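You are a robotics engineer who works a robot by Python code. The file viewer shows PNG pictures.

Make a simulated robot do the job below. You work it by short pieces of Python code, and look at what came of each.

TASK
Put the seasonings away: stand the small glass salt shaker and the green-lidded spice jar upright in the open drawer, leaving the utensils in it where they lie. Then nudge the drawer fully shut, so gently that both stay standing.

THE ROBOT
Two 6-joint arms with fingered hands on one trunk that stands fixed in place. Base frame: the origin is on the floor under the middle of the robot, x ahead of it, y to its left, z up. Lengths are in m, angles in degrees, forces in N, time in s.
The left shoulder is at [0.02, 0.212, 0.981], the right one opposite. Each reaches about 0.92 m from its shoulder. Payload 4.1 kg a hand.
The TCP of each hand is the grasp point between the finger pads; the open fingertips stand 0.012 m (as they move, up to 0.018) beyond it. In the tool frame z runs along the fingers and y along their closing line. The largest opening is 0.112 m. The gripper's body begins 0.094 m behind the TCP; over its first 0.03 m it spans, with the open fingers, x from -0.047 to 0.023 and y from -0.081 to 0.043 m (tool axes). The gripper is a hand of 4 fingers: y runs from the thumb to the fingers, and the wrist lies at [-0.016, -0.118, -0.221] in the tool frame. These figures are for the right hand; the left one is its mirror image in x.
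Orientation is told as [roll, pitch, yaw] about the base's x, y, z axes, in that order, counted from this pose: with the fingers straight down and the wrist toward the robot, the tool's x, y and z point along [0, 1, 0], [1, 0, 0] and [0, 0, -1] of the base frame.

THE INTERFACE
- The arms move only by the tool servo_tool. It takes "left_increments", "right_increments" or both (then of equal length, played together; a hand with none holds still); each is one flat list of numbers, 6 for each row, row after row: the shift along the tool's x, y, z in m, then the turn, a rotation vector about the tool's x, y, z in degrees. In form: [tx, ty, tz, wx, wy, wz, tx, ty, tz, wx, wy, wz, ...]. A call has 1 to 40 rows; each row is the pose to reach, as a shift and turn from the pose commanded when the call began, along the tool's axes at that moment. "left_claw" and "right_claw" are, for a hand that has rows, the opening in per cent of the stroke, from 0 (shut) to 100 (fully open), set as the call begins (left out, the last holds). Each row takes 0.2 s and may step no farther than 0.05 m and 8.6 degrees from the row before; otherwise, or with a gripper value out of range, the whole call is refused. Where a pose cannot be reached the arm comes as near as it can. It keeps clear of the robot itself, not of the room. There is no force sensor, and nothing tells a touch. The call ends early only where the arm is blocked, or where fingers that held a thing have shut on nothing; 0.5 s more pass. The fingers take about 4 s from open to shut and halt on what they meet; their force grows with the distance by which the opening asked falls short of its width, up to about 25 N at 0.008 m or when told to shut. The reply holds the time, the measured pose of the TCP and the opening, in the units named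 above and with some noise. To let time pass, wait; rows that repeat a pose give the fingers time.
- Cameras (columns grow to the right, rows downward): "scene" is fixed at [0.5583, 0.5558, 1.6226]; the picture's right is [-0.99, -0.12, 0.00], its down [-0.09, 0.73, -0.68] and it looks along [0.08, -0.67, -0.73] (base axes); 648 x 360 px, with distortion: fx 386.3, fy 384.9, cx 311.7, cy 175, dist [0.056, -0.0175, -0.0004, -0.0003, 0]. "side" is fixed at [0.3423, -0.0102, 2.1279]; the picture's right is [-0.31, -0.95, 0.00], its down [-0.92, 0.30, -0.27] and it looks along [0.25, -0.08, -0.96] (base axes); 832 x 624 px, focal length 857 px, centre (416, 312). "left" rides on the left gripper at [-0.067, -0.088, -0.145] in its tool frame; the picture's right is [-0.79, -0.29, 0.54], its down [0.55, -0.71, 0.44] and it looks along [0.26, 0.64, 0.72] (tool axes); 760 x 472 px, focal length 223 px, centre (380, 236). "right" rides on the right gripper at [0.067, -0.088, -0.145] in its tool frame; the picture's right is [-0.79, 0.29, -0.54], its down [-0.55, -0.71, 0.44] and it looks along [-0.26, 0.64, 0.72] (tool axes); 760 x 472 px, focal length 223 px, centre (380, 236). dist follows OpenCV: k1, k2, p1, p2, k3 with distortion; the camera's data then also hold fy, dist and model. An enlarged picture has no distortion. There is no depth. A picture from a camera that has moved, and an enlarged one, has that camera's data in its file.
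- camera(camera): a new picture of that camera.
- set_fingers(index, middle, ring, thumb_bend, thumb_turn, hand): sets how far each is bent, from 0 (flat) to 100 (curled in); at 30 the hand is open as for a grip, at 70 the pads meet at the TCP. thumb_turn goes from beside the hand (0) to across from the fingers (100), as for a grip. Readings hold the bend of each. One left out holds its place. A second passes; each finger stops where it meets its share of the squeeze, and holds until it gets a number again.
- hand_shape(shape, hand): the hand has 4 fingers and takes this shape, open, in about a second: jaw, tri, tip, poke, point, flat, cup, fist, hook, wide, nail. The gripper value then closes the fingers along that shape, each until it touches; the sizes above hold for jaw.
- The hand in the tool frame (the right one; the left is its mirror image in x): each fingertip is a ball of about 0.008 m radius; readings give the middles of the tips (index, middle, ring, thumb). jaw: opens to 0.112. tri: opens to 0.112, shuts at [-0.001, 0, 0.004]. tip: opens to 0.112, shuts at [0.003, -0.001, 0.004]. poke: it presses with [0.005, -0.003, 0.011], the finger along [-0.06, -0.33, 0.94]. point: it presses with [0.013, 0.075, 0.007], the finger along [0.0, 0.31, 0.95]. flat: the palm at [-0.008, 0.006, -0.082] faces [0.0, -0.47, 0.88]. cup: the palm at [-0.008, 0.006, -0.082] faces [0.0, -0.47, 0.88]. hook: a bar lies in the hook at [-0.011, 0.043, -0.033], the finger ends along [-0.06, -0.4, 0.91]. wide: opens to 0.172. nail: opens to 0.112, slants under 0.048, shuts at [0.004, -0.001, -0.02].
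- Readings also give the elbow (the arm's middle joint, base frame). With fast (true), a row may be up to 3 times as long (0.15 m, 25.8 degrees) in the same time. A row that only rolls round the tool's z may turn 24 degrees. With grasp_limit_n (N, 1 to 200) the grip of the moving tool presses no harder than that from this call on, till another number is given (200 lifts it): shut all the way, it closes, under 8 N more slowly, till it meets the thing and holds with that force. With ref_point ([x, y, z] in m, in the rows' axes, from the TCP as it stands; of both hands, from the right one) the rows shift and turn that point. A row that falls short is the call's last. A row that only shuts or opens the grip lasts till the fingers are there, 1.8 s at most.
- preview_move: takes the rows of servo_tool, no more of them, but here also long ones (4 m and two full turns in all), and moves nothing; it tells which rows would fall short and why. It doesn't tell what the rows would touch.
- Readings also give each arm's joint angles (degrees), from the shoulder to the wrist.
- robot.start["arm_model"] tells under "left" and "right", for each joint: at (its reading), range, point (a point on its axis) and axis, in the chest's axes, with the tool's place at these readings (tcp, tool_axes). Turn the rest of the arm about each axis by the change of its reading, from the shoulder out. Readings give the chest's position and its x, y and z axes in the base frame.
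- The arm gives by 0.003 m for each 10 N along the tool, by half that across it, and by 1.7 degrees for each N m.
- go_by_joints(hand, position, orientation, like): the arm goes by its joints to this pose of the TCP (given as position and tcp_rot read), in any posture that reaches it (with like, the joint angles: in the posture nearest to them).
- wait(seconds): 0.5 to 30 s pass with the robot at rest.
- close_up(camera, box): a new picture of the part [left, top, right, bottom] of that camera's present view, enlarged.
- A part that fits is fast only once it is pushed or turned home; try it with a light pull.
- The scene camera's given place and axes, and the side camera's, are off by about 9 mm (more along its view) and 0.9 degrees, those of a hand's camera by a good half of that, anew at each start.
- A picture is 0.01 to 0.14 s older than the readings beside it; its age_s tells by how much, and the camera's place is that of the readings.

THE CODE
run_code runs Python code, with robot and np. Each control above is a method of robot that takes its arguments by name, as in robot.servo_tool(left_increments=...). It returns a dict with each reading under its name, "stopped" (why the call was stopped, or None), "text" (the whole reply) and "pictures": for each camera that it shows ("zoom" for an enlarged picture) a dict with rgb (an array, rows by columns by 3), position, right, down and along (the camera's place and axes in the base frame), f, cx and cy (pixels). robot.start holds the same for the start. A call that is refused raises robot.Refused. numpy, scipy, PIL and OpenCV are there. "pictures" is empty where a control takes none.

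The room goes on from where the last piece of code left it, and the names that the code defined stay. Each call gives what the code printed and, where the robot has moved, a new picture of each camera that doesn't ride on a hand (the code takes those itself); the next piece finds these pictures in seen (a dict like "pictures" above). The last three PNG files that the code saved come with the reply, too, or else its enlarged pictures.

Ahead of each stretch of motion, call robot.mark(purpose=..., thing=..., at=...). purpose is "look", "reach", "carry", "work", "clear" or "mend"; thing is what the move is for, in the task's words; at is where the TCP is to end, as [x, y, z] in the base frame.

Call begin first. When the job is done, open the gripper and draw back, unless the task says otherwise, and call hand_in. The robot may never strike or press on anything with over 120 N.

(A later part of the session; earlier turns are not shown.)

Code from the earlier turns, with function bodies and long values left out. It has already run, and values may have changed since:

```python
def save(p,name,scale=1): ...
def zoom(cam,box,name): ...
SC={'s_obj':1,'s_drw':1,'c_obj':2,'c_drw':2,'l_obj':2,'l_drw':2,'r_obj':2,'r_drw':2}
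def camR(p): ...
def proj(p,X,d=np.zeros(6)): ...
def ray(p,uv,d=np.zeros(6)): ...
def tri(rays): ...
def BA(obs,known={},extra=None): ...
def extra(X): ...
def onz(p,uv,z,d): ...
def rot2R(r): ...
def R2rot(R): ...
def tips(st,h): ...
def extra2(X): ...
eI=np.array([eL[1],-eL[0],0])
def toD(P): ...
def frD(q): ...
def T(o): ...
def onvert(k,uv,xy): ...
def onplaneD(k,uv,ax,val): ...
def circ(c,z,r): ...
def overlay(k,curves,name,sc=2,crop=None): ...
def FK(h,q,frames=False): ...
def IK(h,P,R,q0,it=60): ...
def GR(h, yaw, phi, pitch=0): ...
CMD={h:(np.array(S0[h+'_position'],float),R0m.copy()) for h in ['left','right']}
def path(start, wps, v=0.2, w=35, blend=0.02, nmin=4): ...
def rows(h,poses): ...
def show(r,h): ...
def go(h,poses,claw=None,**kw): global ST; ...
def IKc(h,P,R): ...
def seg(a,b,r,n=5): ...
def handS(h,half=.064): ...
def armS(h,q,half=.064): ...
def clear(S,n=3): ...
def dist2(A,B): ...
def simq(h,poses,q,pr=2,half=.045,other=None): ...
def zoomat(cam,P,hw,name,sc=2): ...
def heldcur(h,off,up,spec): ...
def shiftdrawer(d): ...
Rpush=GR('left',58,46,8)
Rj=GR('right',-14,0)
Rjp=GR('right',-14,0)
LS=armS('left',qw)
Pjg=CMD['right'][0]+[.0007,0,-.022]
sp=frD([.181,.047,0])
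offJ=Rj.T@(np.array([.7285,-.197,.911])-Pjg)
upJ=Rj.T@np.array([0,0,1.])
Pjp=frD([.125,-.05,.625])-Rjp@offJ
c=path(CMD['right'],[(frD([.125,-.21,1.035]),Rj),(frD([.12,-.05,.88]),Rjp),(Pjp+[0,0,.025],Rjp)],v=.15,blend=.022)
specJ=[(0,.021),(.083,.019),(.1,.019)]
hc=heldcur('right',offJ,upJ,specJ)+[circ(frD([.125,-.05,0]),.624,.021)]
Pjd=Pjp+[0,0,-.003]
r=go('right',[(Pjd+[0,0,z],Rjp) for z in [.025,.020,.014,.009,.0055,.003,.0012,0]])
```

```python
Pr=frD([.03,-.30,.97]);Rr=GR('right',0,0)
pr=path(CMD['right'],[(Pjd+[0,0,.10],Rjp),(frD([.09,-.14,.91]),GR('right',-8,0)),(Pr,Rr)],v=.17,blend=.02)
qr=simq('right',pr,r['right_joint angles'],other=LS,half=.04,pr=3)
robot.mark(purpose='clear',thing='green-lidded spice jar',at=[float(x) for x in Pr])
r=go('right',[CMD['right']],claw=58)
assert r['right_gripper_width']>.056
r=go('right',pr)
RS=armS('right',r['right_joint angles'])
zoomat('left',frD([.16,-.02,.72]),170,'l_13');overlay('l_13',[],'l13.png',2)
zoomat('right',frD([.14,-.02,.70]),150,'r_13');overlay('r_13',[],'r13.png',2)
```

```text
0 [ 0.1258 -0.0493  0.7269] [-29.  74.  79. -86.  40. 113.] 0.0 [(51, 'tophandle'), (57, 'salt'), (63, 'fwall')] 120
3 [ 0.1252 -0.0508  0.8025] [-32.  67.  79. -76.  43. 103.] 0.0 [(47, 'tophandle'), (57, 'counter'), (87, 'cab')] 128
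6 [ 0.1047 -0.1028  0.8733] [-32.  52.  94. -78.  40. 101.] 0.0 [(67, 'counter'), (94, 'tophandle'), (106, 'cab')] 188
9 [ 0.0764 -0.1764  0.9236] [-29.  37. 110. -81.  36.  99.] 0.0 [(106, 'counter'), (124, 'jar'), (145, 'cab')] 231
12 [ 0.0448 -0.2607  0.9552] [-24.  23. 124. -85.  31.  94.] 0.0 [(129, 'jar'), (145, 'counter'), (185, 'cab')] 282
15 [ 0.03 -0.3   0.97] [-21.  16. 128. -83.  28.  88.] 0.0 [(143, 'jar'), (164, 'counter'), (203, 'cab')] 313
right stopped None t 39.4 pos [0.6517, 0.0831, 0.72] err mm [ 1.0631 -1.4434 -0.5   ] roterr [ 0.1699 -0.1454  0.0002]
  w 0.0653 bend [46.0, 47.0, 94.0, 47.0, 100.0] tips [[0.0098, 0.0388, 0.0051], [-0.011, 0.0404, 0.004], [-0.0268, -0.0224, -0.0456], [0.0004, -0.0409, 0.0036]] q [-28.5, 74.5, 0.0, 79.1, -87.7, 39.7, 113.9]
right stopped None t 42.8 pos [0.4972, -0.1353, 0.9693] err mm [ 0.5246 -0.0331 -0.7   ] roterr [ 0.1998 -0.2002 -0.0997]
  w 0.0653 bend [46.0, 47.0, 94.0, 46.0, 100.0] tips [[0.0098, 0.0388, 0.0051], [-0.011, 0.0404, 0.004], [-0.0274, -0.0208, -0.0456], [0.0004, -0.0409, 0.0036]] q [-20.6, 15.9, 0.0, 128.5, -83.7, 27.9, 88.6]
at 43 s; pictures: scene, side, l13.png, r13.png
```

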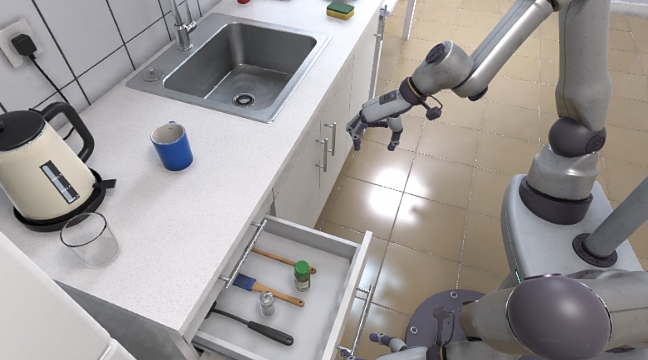

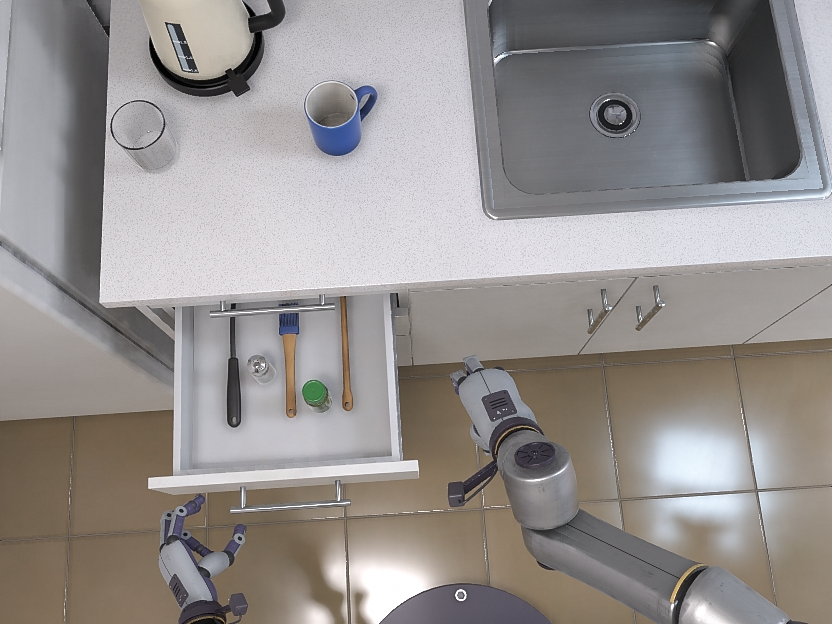

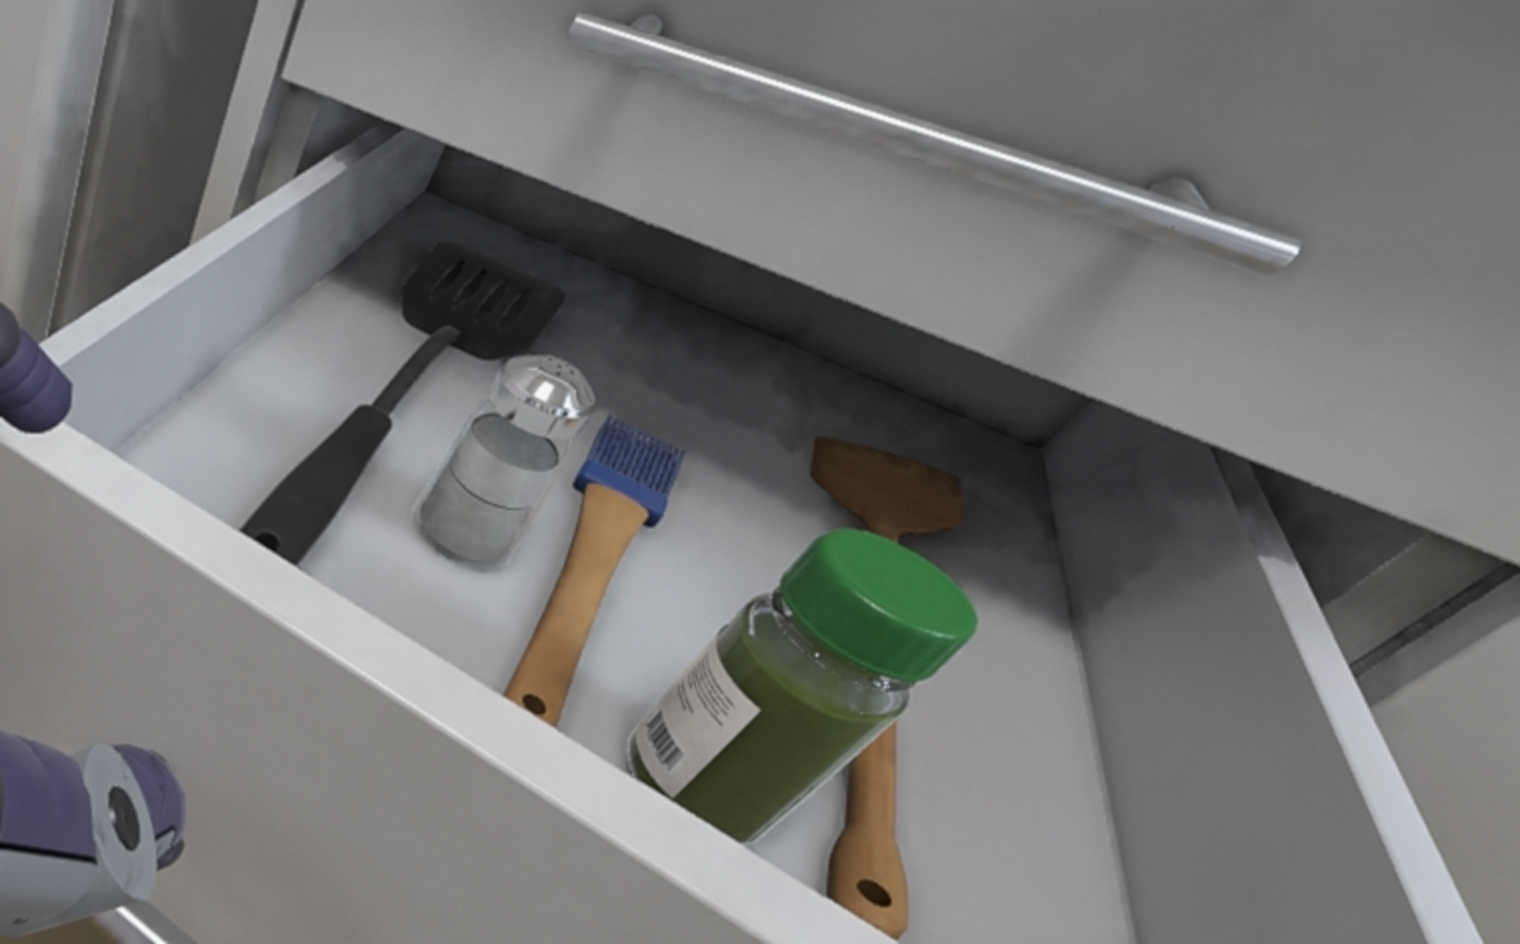

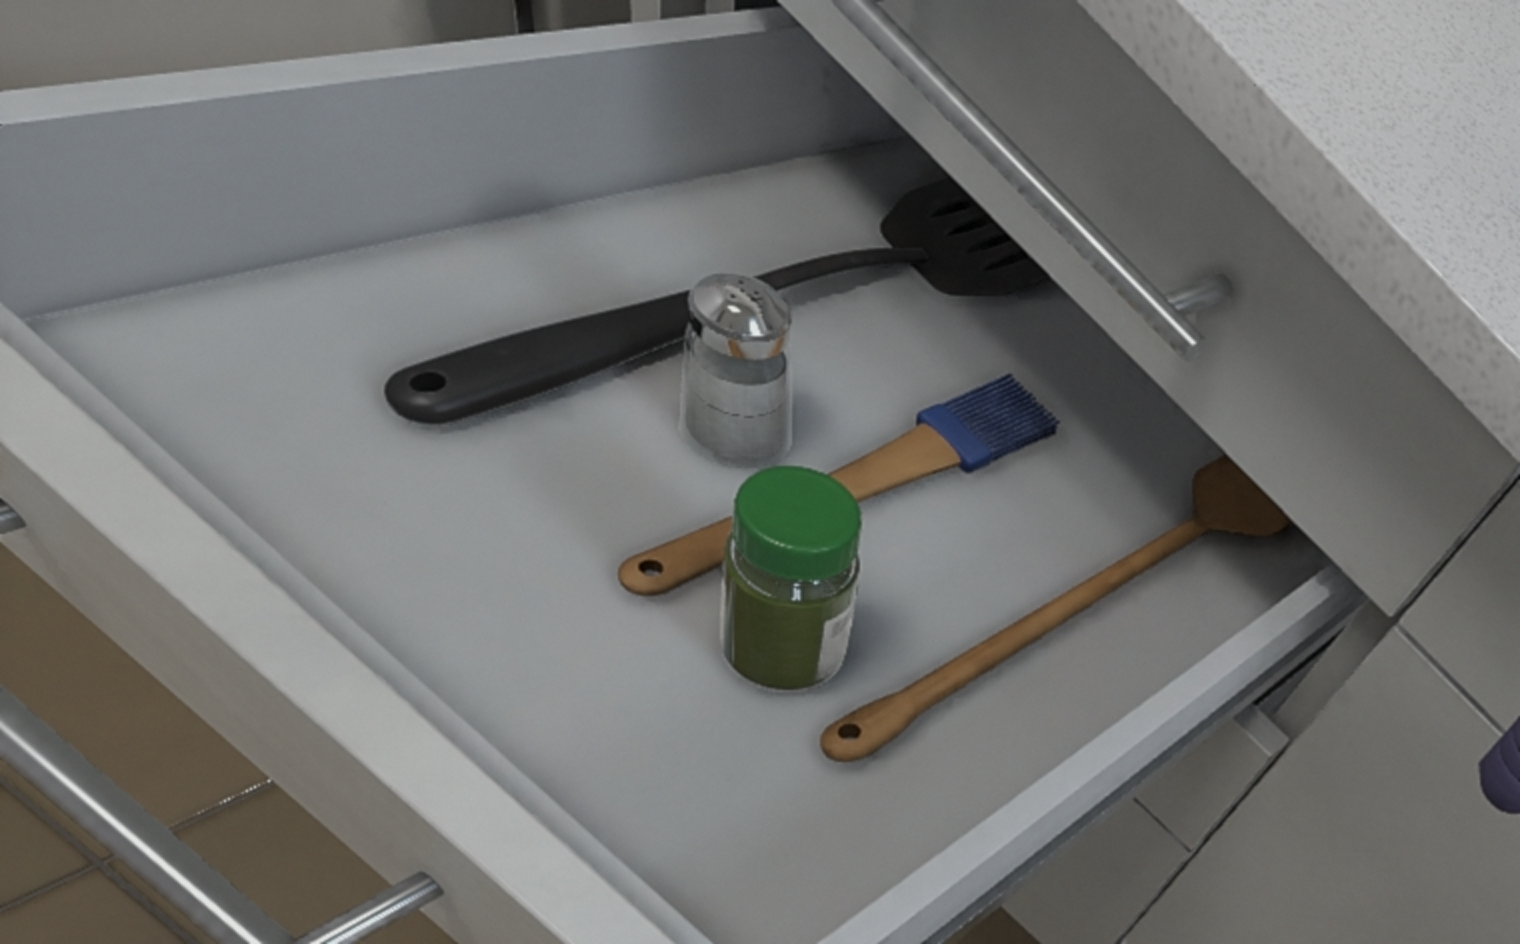

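```python
print('jar top',T({'l_13':(893,587),'r_13':(797,508)}),'top drawer lower edge',onplaneD('r_13',(1391,617),0,.2815),onplaneD('l_13',(1000,363),0,.2815))
robot.mark(purpose='reach',thing='drawer',at=[float(x) for x in frD([-.038,.035,.708])])
r=robot.hand_shape(shape='poke',hand='left');show(r,'left')
tipL=np.array(r['left_fingertips'][0])
def Ptip(I): return frD([I,.035,.706])-Rpush@tipL
pa=path(CMD['left'],[(Ptip(-.055)+[0,0,.008],Rpush),(Ptip(-.035),Rpush)],v=.09,blend=.01)
q=simq('left',pa,r['left_joint angles'],half=.01,other=RS)
t=robot.preview_move(left_increments=rows('left',pa+[(Ptip(I),Rpush) for I in np.linspace(0,.28,8)]))['text'];print(t)
assert 'every row' in t
r=go('left',pa);print(toD(tips(r,'left')))
zoomat('left',Ptip(0),200,'l_14');overlay('l_14',[],'l14.png',1.5)
zoomat('right',Ptip(-.04),100,'r_14');overlay('r_14',[],'r14.png',1.5)
zoomat('side',Ptip(-.04),90,'s_14',1.25);overlay('s_14',[],'s14.png',1.25)
```

```text
jar top (array([0.6492, 0.082 , 0.7259]), array([ 0.125 , -0.0521,  0.7259]), array([1.0316, 1.0316])) top drawer lower edge [ 0.2815 -0.2173  0.7385] [ 0.2815 -0.0782  0.7356]
left stopped None t 44.4 pos [0.4968, 0.2768, 0.7651] err mm [-0.2928 -0.2435  0.1   ] roterr [0.0066 0.1406 0.1138]
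  w 0.0002 bend [67.0, 86.0, 89.0, 100.0, 94.0] tips [[-0.0072, 0.0069, 0.006], [0.0114, -0.0116, -0.0258], [0.0277, -0.0182, -0.0363], [-0.0125, 0.0003, -0.0409]] q [13.0, 46.2, 0.0, 143.7, -1.1, -74.3, 31.1]
0 [-0.0699  0.0976  0.7631] [ 13.  47. 144.  -0. -75.  31.] 0.0001 [(38, 'front'), (61, 'handle'), (69, 'fwall')] 311
2 [-0.0688  0.0805  0.7499] [  8.  52. 144.   7. -82.  34.] 0.0 [(29, 'front'), (45, 'handle'), (62, 'fwall')] 278
4 [-0.0674  0.056   0.731 ] [  0.  60. 142.  19. -89.  40.] 0.0 [(23, 'front'), (28, 'handle'), (49, 'fwall')] 229
6 [-0.0625  0.0347  0.713 ] [ -7.  67. 137.  30. -90.  46.] 0.0 [(12, 'handle'), (18, 'front'), (37, 'fwall')] 185
8 [-0.0478  0.0315  0.7048] [ -7.  67. 134.  31. -88.  45.] 0.0001 [(-2, 'handle'), (3, 'front'), (21, 'fwall')] 182
9 [-0.0459  0.0315  0.704 ] [ -7.  67. 133.  31. -88.  44.] 0.0 [(-3, 'handle'), (1, 'front'), (19, 'fwall')] 182
every row is in reach
left fingertips at the last pose, as now bent (base frame): [[0.821, 0.129, 0.706], [0.78, 0.132, 0.713], [0.761, 0.136, 0.706], [0.789, 0.135, 0.741]]
left stopped None t 46.9 pos [0.5047, 0.2045, 0.7051] err mm [ 0.9375 -0.2394  1.0617] roterr [ 0.0848 -0.053   0.    ]
  w 0.0002 bend [72.0, 91.0, 94.0, 100.0, 100.0] tips [[-0.0057, -0.0002, 0.0027], [0.0112, -0.0146, -0.0348], [0.0276, -0.021, -0.0456], [-0.007, -0.0029, -0.0458]] q [-7.0, 67.3, 0.0, 133.5, 30.7, -87.6, 44.3]
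[[-0.0395  0.0292  0.7073]
 [-0.0813  0.0257  0.719 ]
 [-0.1013  0.0261  0.7138]
 [-0.0742  0.0325  0.7412]]
at 47 s; pictures: scene, side, l14.png, r14.png, s14.png
```

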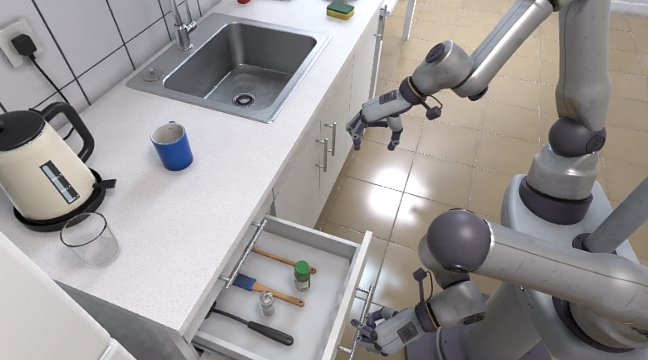

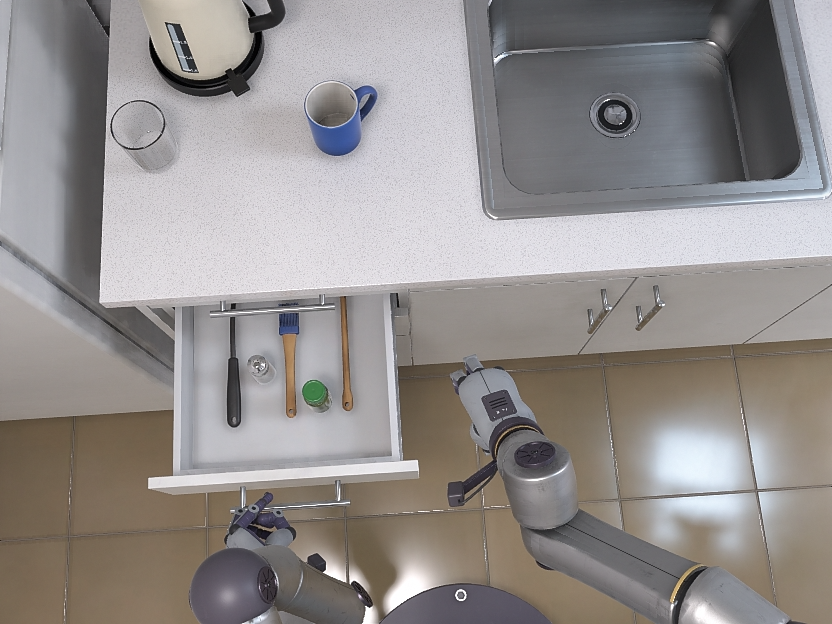

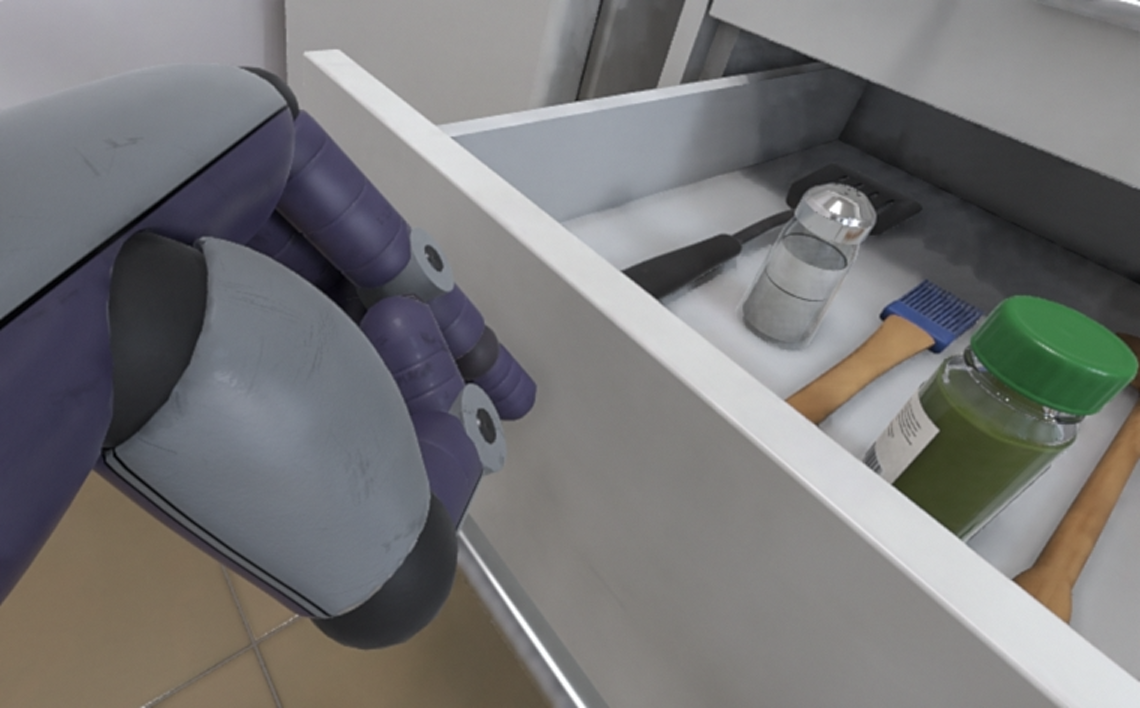

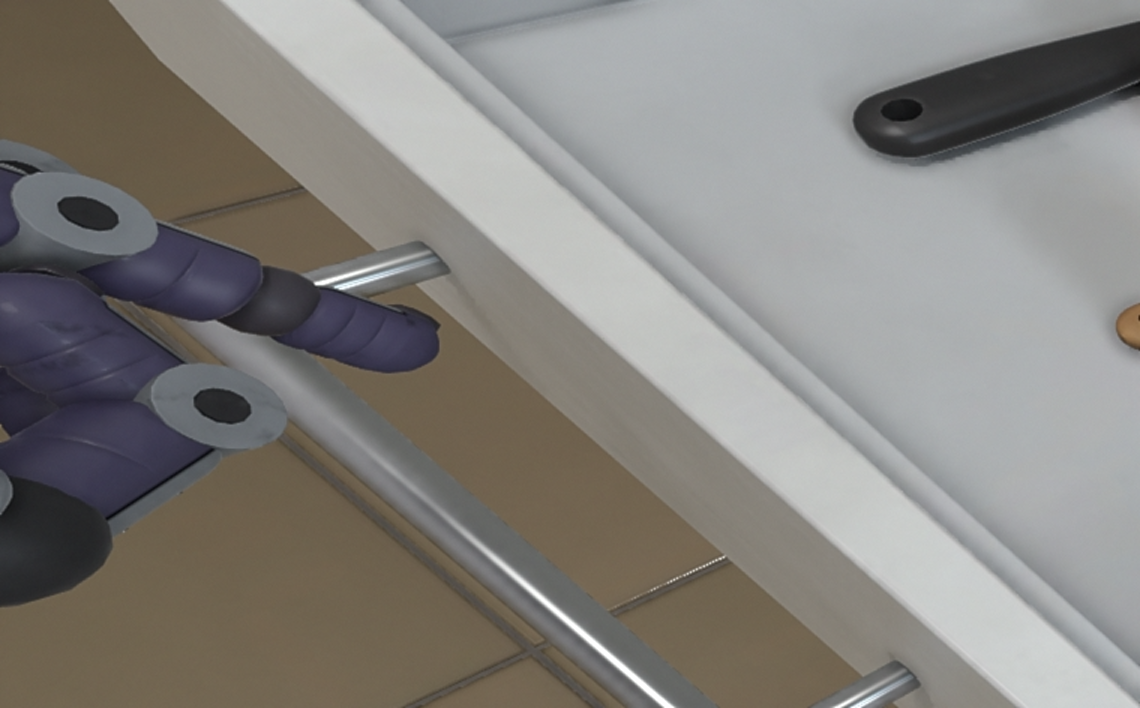

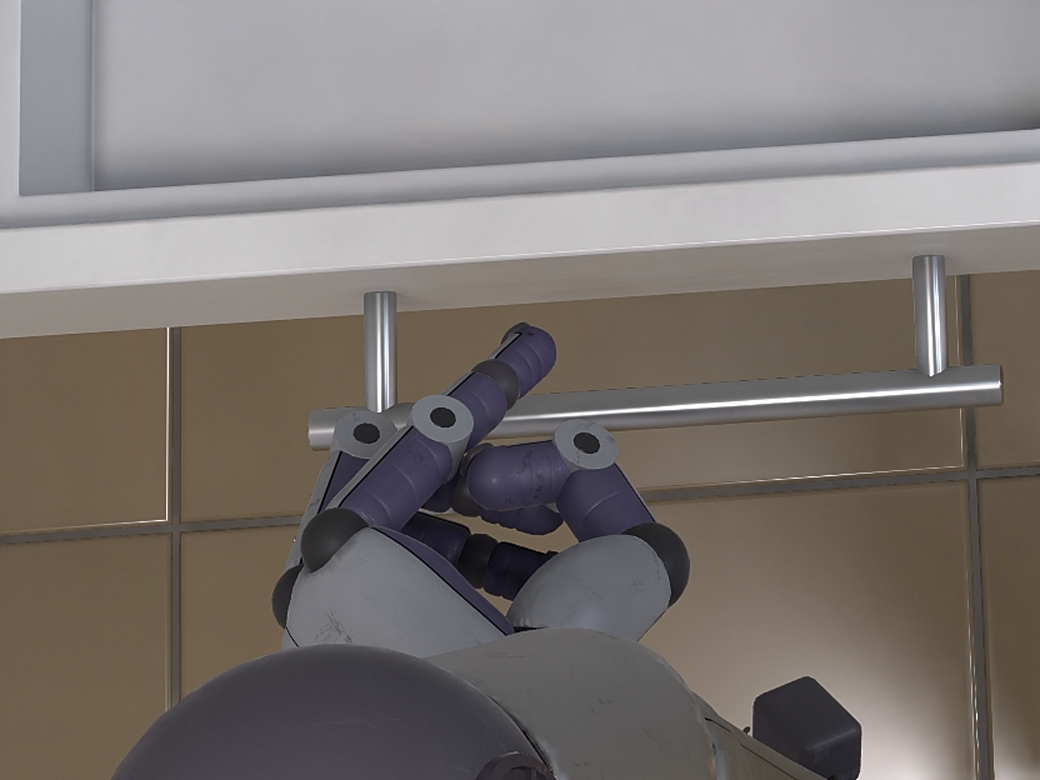

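```python
P0=CMD['left'][0].copy()
robot.mark(purpose='work',thing='drawer',at=[float(x) for x in P0+eI*.315])
st=np.array([2,3,3,3,3,3,3,4,5,6,7,8]+[9]*13+[8,7,5.5,4,2.5,1])/1000
dd=np.cumsum(st);print(len(dd),dd[-1])
r=go('left',[(P0+eI*d,Rpush) for d in dd]);print(toD(tips(r,'left')))
zoomat('left',frD([.24,0,.72]),200,'l_15');overlay('l_15',[],'l15.png',2)
zoomat('right',frD([.22,-.06,.72]),130,'r_15');overlay('r_15',[],'r15.png',2)
```

```text
31 0.195
left stopped None t 53.7 pos [0.6936, 0.1566, 0.7031] err mm [ 0.7077 -0.6535 -0.9383] roterr [ 0.0848 -0.053  -0.    ]
  w 0.0002 bend [74.0, 91.0, 94.0, 100.0, 100.0] tips [[-0.0058, -0.0043, 0.0013], [0.0112, -0.0146, -0.0348], [0.0276, -0.021, -0.0456], [-0.007, -0.0029, -0.0458]] q [-8.7, 70.0, 0.0, 89.8, 41.3, -53.9, 19.1]
[[0.1532 0.025  0.7057]
 [0.1136 0.0252 0.717 ]
 [0.0936 0.0256 0.7118]
 [0.1207 0.032  0.7392]]
at 54 s; pictures: scene, side, l15.png, r15.png
```

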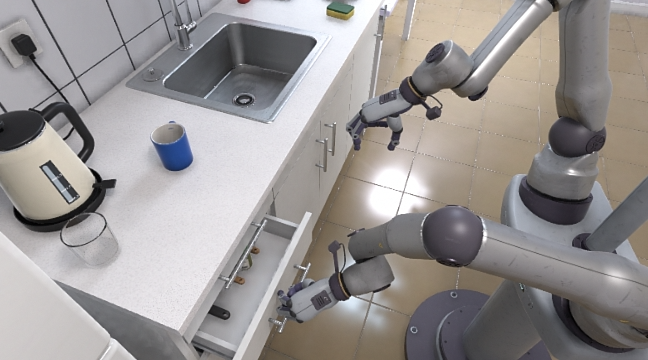

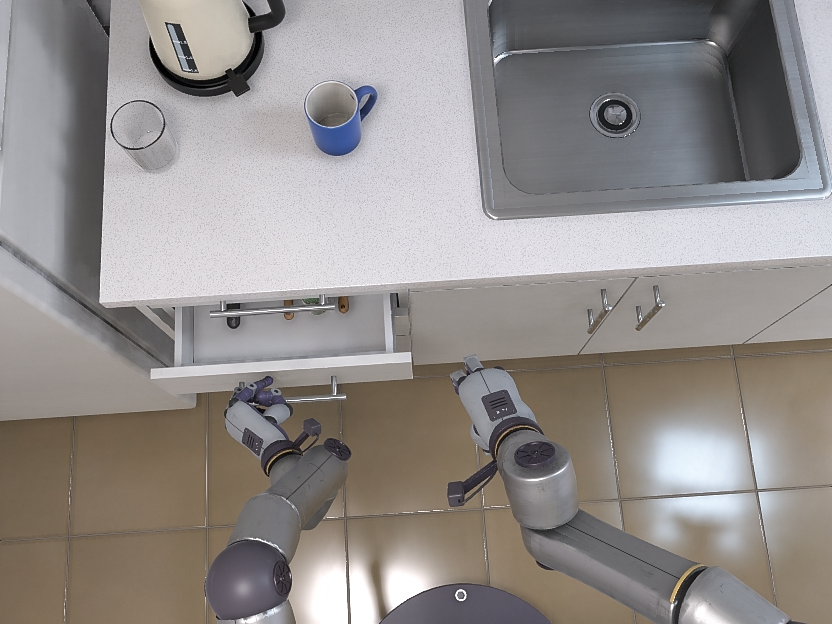

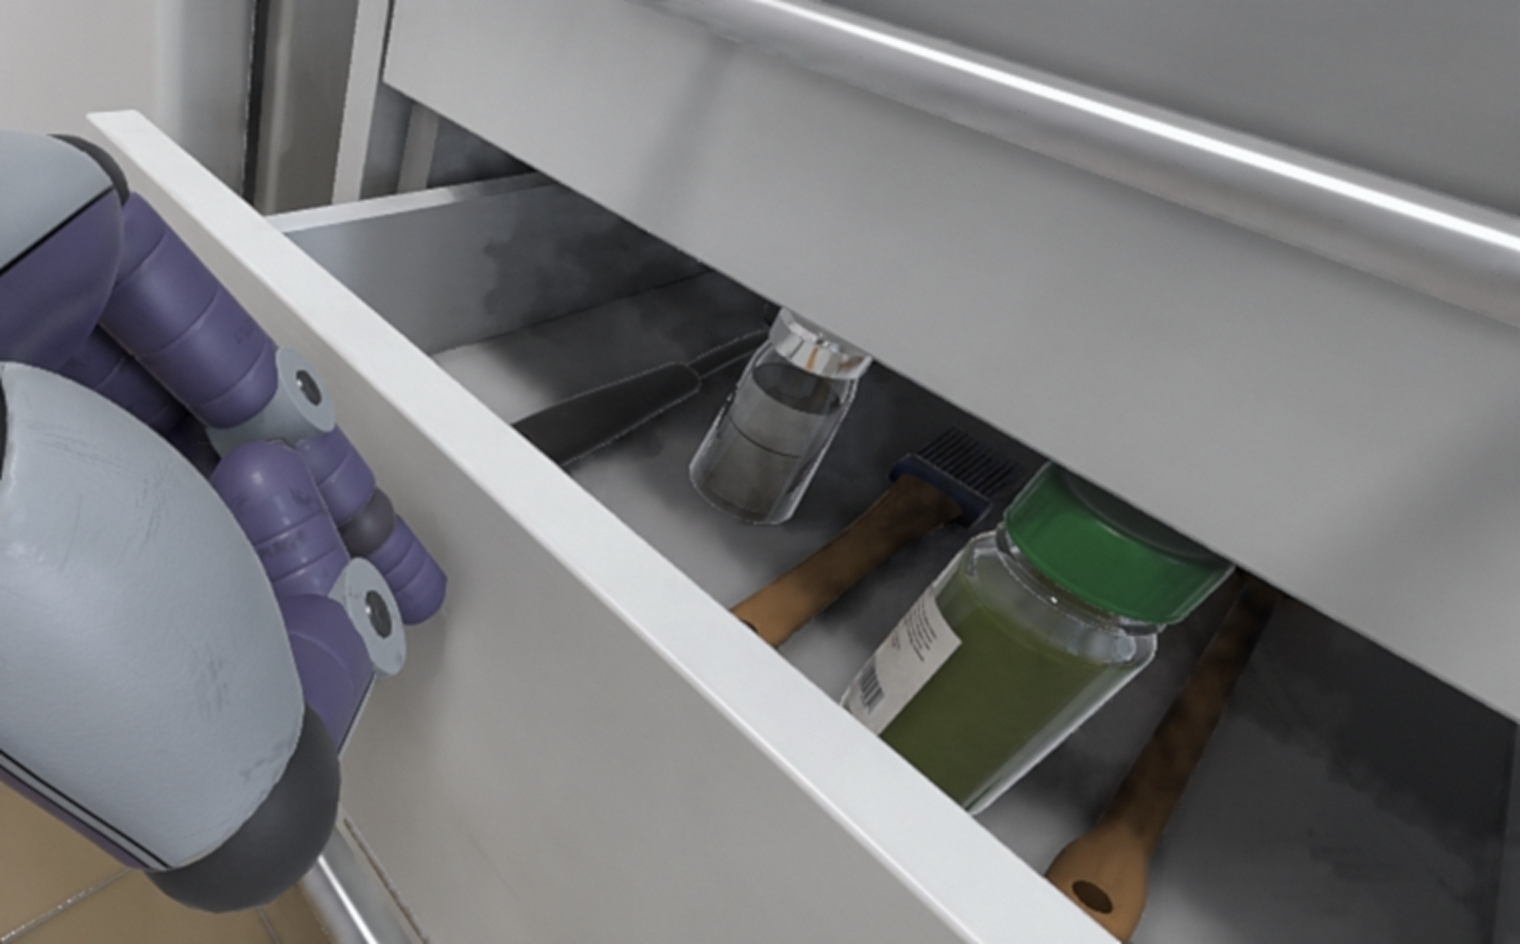

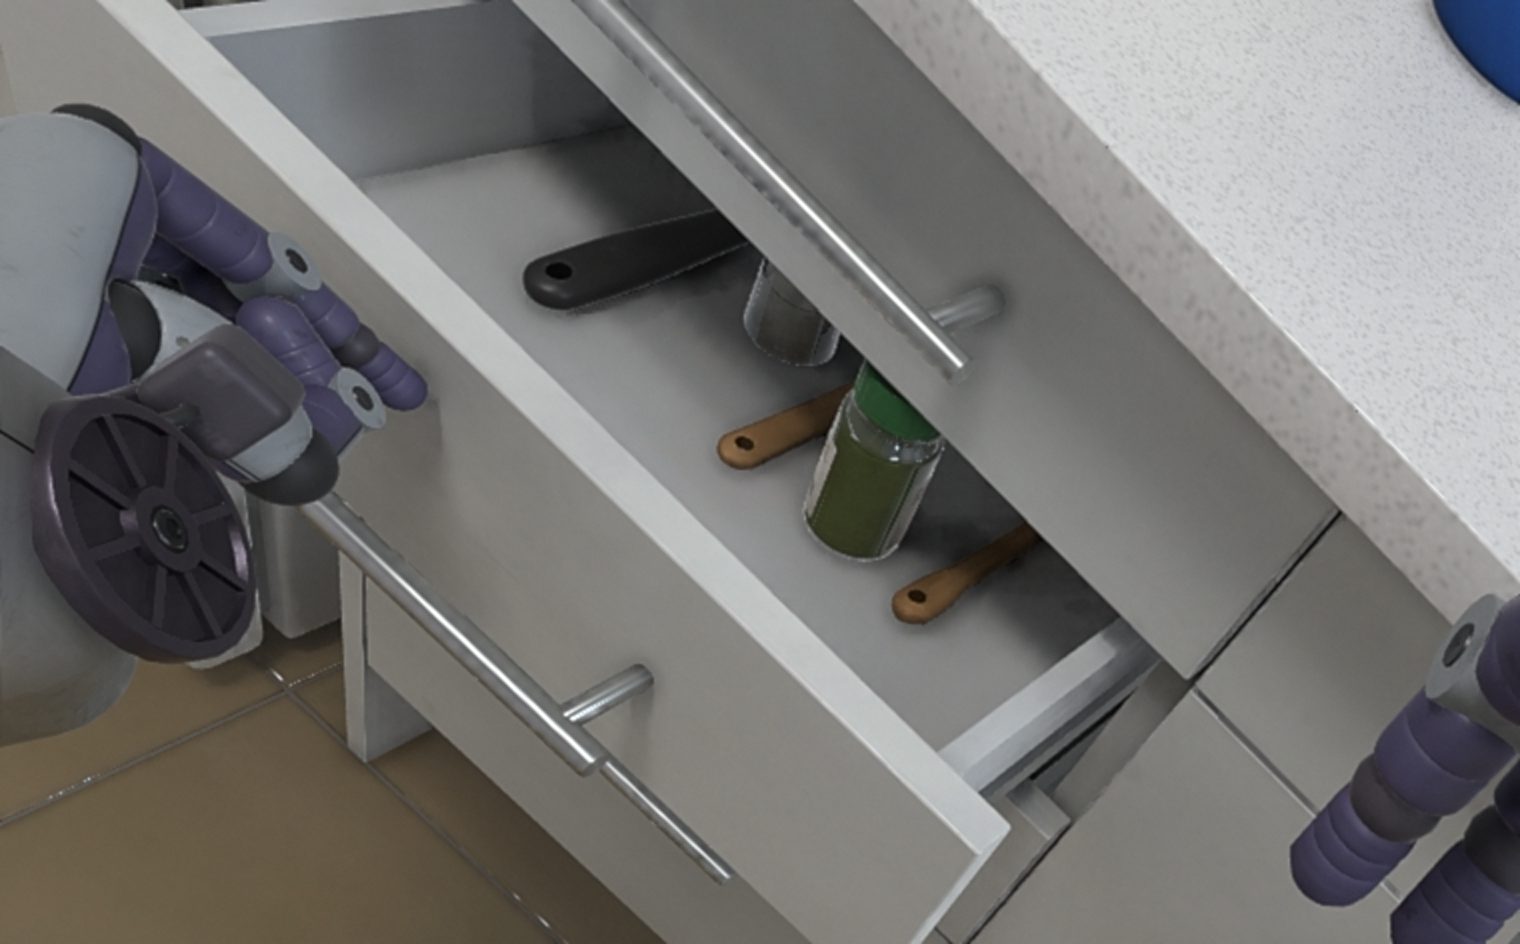

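```python
a1=onplaneD('r_15',(978,853),2,.7328);a2=onplaneD('r_15',(1187,681),2,.7358)
b1=onplaneD('l_15',(87,115),1,.216);b2=onplaneD('l_15',(383,81),1,.216)
print(a1,a2,a2[0]-a1[0],b1,b2,b2[0]-b1[0])
rem=float(np.clip(((a2[0]-a1[0])+(b2[0]-b1[0]))/2,.117,.123));print(rem)
P1=CMD['left'][0].copy()
st=np.array([1.5,3,4.5,6,7,8,8,8,8,8,8,7,6.5,6,5,4.5,4,3.5,3,2.5,2,2,2,1.5,1.5,1,1]);dd=np.cumsum(st)/st.sum()*(rem+.001)
r=go('left',[(P1+eI*d,Rpush) for d in dd]);print(toD(tips(r,'left')))
zoomat('left',frD([.28,.05,.72]),220,'l_16');overlay('l_16',[],'l16.png',1.5)
zoomat('right',frD([.281,-.216,.70]),65,'r_16');overlay('r_16',[],'r16.png',2)
zoomat('scene',frD([.27,-.02,.72]),130,'c_16');overlay('c_16',[],'c16.png',2)
```

```text
[ 0.1616 -0.2159  0.7328] [ 0.282  -0.2172  0.7358] 0.12041718527982886 [0.1677 0.216  0.73  ] [0.2893 0.216  0.7348] 0.12162276366723782
0.12101997447353334
left stopped None t 59.6 pos [0.8109, 0.1276, 0.7045] err mm [-0.3391  0.0605  0.4617] roterr [ 0.0848 -0.053  -0.    ]
  w 0.0002 bend [72.0, 91.0, 94.0, 100.0, 100.0] tips [[-0.0067, -0.0025, 0.0034], [0.011, -0.015, -0.0343], [0.0276, -0.021, -0.0456], [-0.007, -0.0029, -0.0458]] q [-7.7, 81.9, 0.0, 48.5, 64.8, -35.0, -14.1]
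[[0.2766 0.0266 0.7066]
 [0.2347 0.0251 0.7181]
 [0.2144 0.0261 0.7132]
 [0.2416 0.0324 0.7406]]
at 60 s; pictures: scene, side, l16.png, r16.png, c16.png
```

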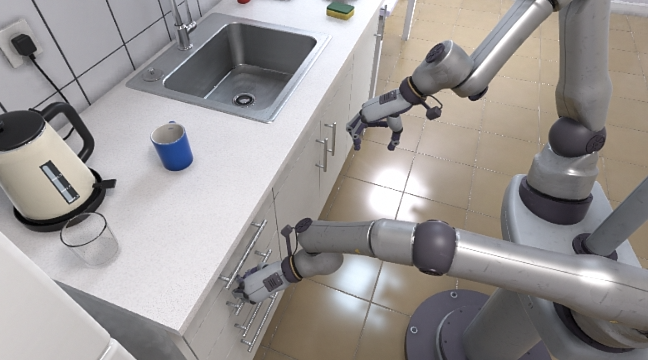

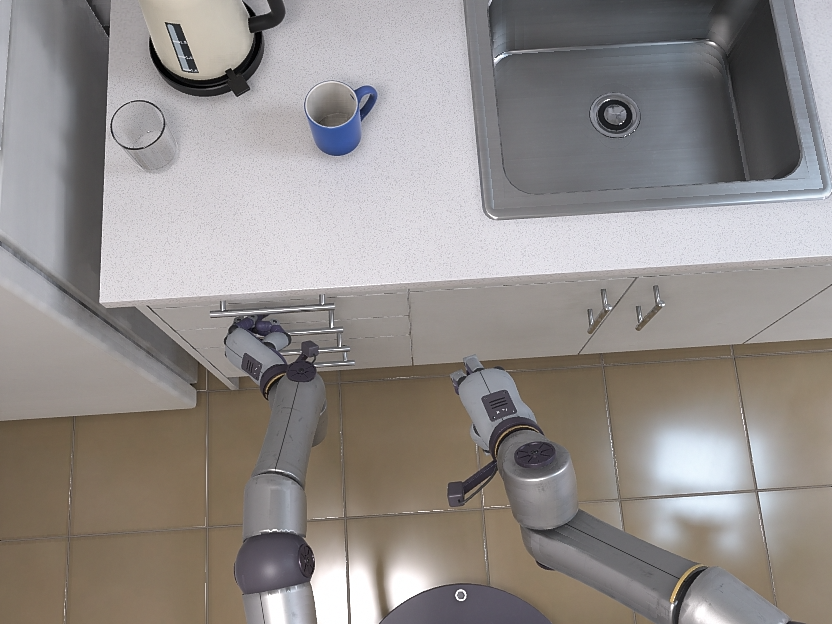

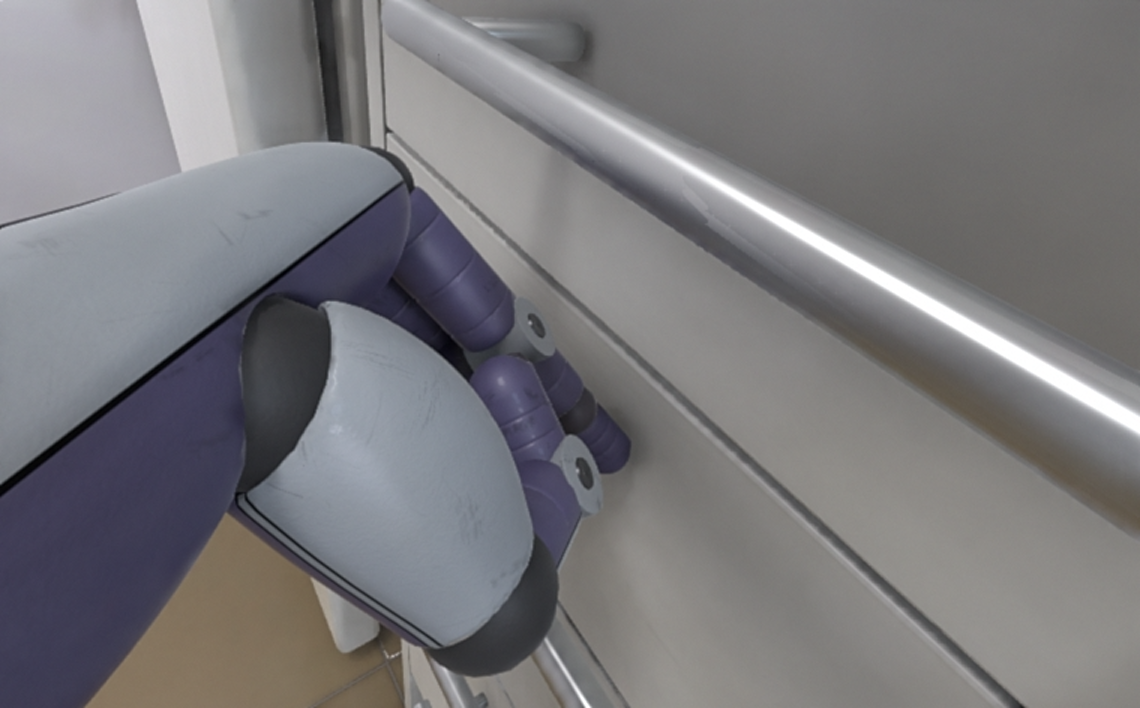

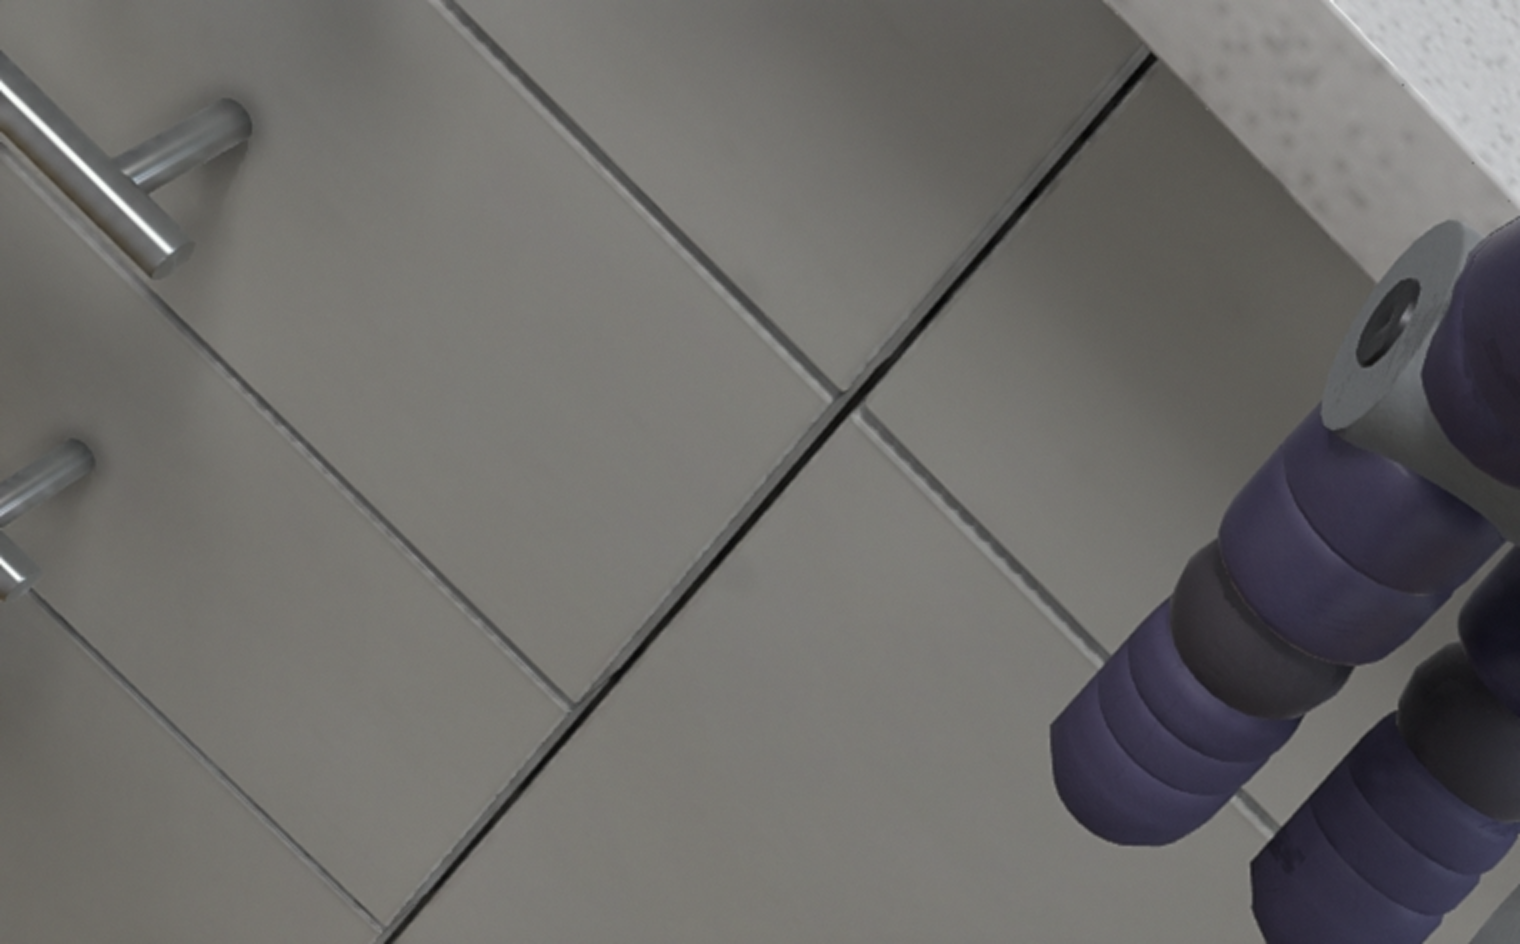

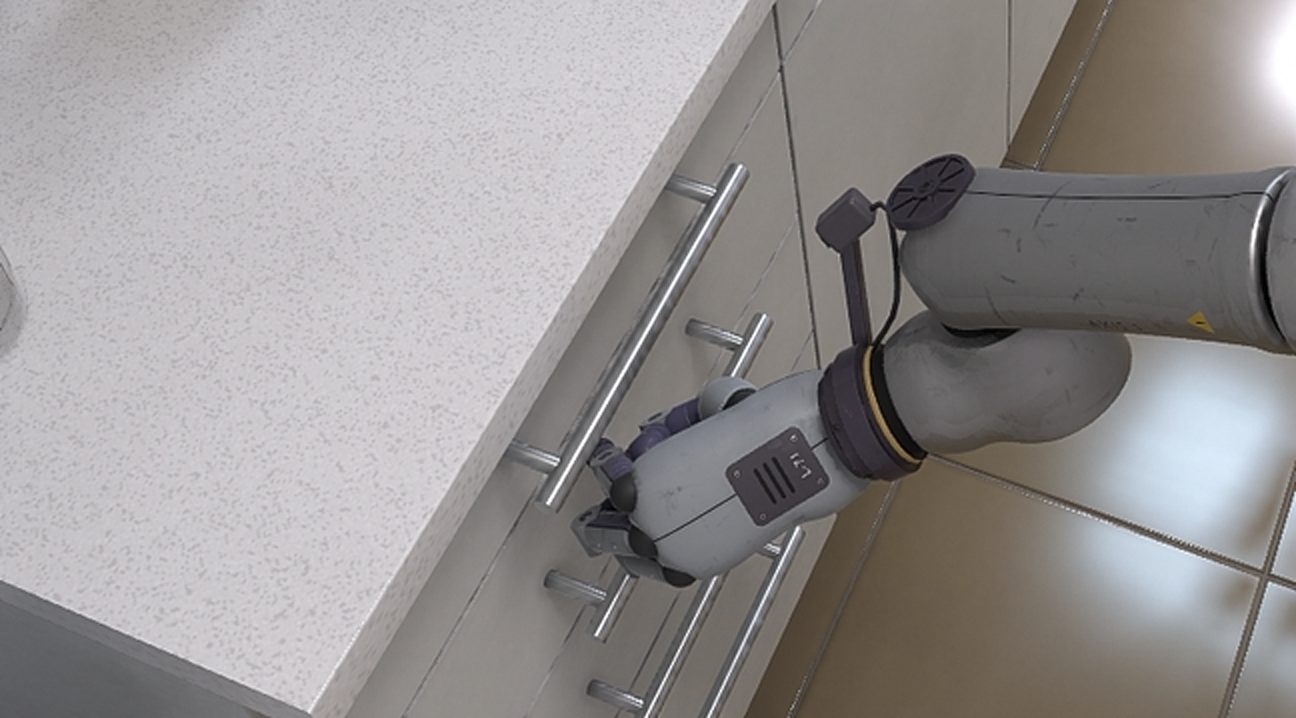

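```python
Pe=CMD['left'][0]-eI*.17+[0,0,.06]
robot.mark(purpose='clear',thing='drawer',at=[float(x) for x in Pe])
r=go('left',path(CMD['left'],[(CMD['left'][0]-eI*.07,Rpush),(Pe,Rpush)],v=.13,blend=.015))
r=robot.hand_shape(shape='jaw',hand='left');show(r,'left')
zoomat('right',frD([.281,-.216,.69]),45,'r_17');overlay('r_17',[],'r17.png',1.5)
zoomat('side',frD([.26,-.02,.68]),130,'s_17',1.5);overlay('s_17',[],'s17.png',1.5)
zoomat('scene',frD([.27,.02,.72]),110,'c_17');overlay('c_17',[],'c17.png',2)
```

```text
left stopped None t 62.1 pos [0.6499, 0.1681, 0.7638] err mm [ 3.5433 -0.8375 -0.2383] roterr [ 0.202  -0.2429 -0.0142]
  w 0.0002 bend [72.0, 91.0, 94.0, 100.0, 100.0] tips [[-0.0062, -0.0007, 0.0029], [0.011, -0.015, -0.0343], [0.0276, -0.021, -0.0456], [-0.007, -0.0029, -0.0458]] q [-11.1, 59.1, 0.0, 105.0, 41.9, -57.6, 22.0]
left stopped None t 63.0 pos [0.6493, 0.1683, 0.7643] err mm [ 2.9433 -0.6375  0.2617] roterr [0.1372 0.0311 0.114 ]
  w 0.1028 bend [31.0, 35.0, 33.0, 34.0, 98.0] tips [[-0.011, 0.0616, 0.004], [0.0113, 0.0555, 0.0051], [0.0341, 0.0588, 0.0023], [-0.001, -0.0609, 0.0033]] q [-11.1, 59.2, 0.0, 104.9, 42.0, -57.5, 21.9]
at 64 s; pictures: scene, side, r17.png, s17.png, c17.png
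```

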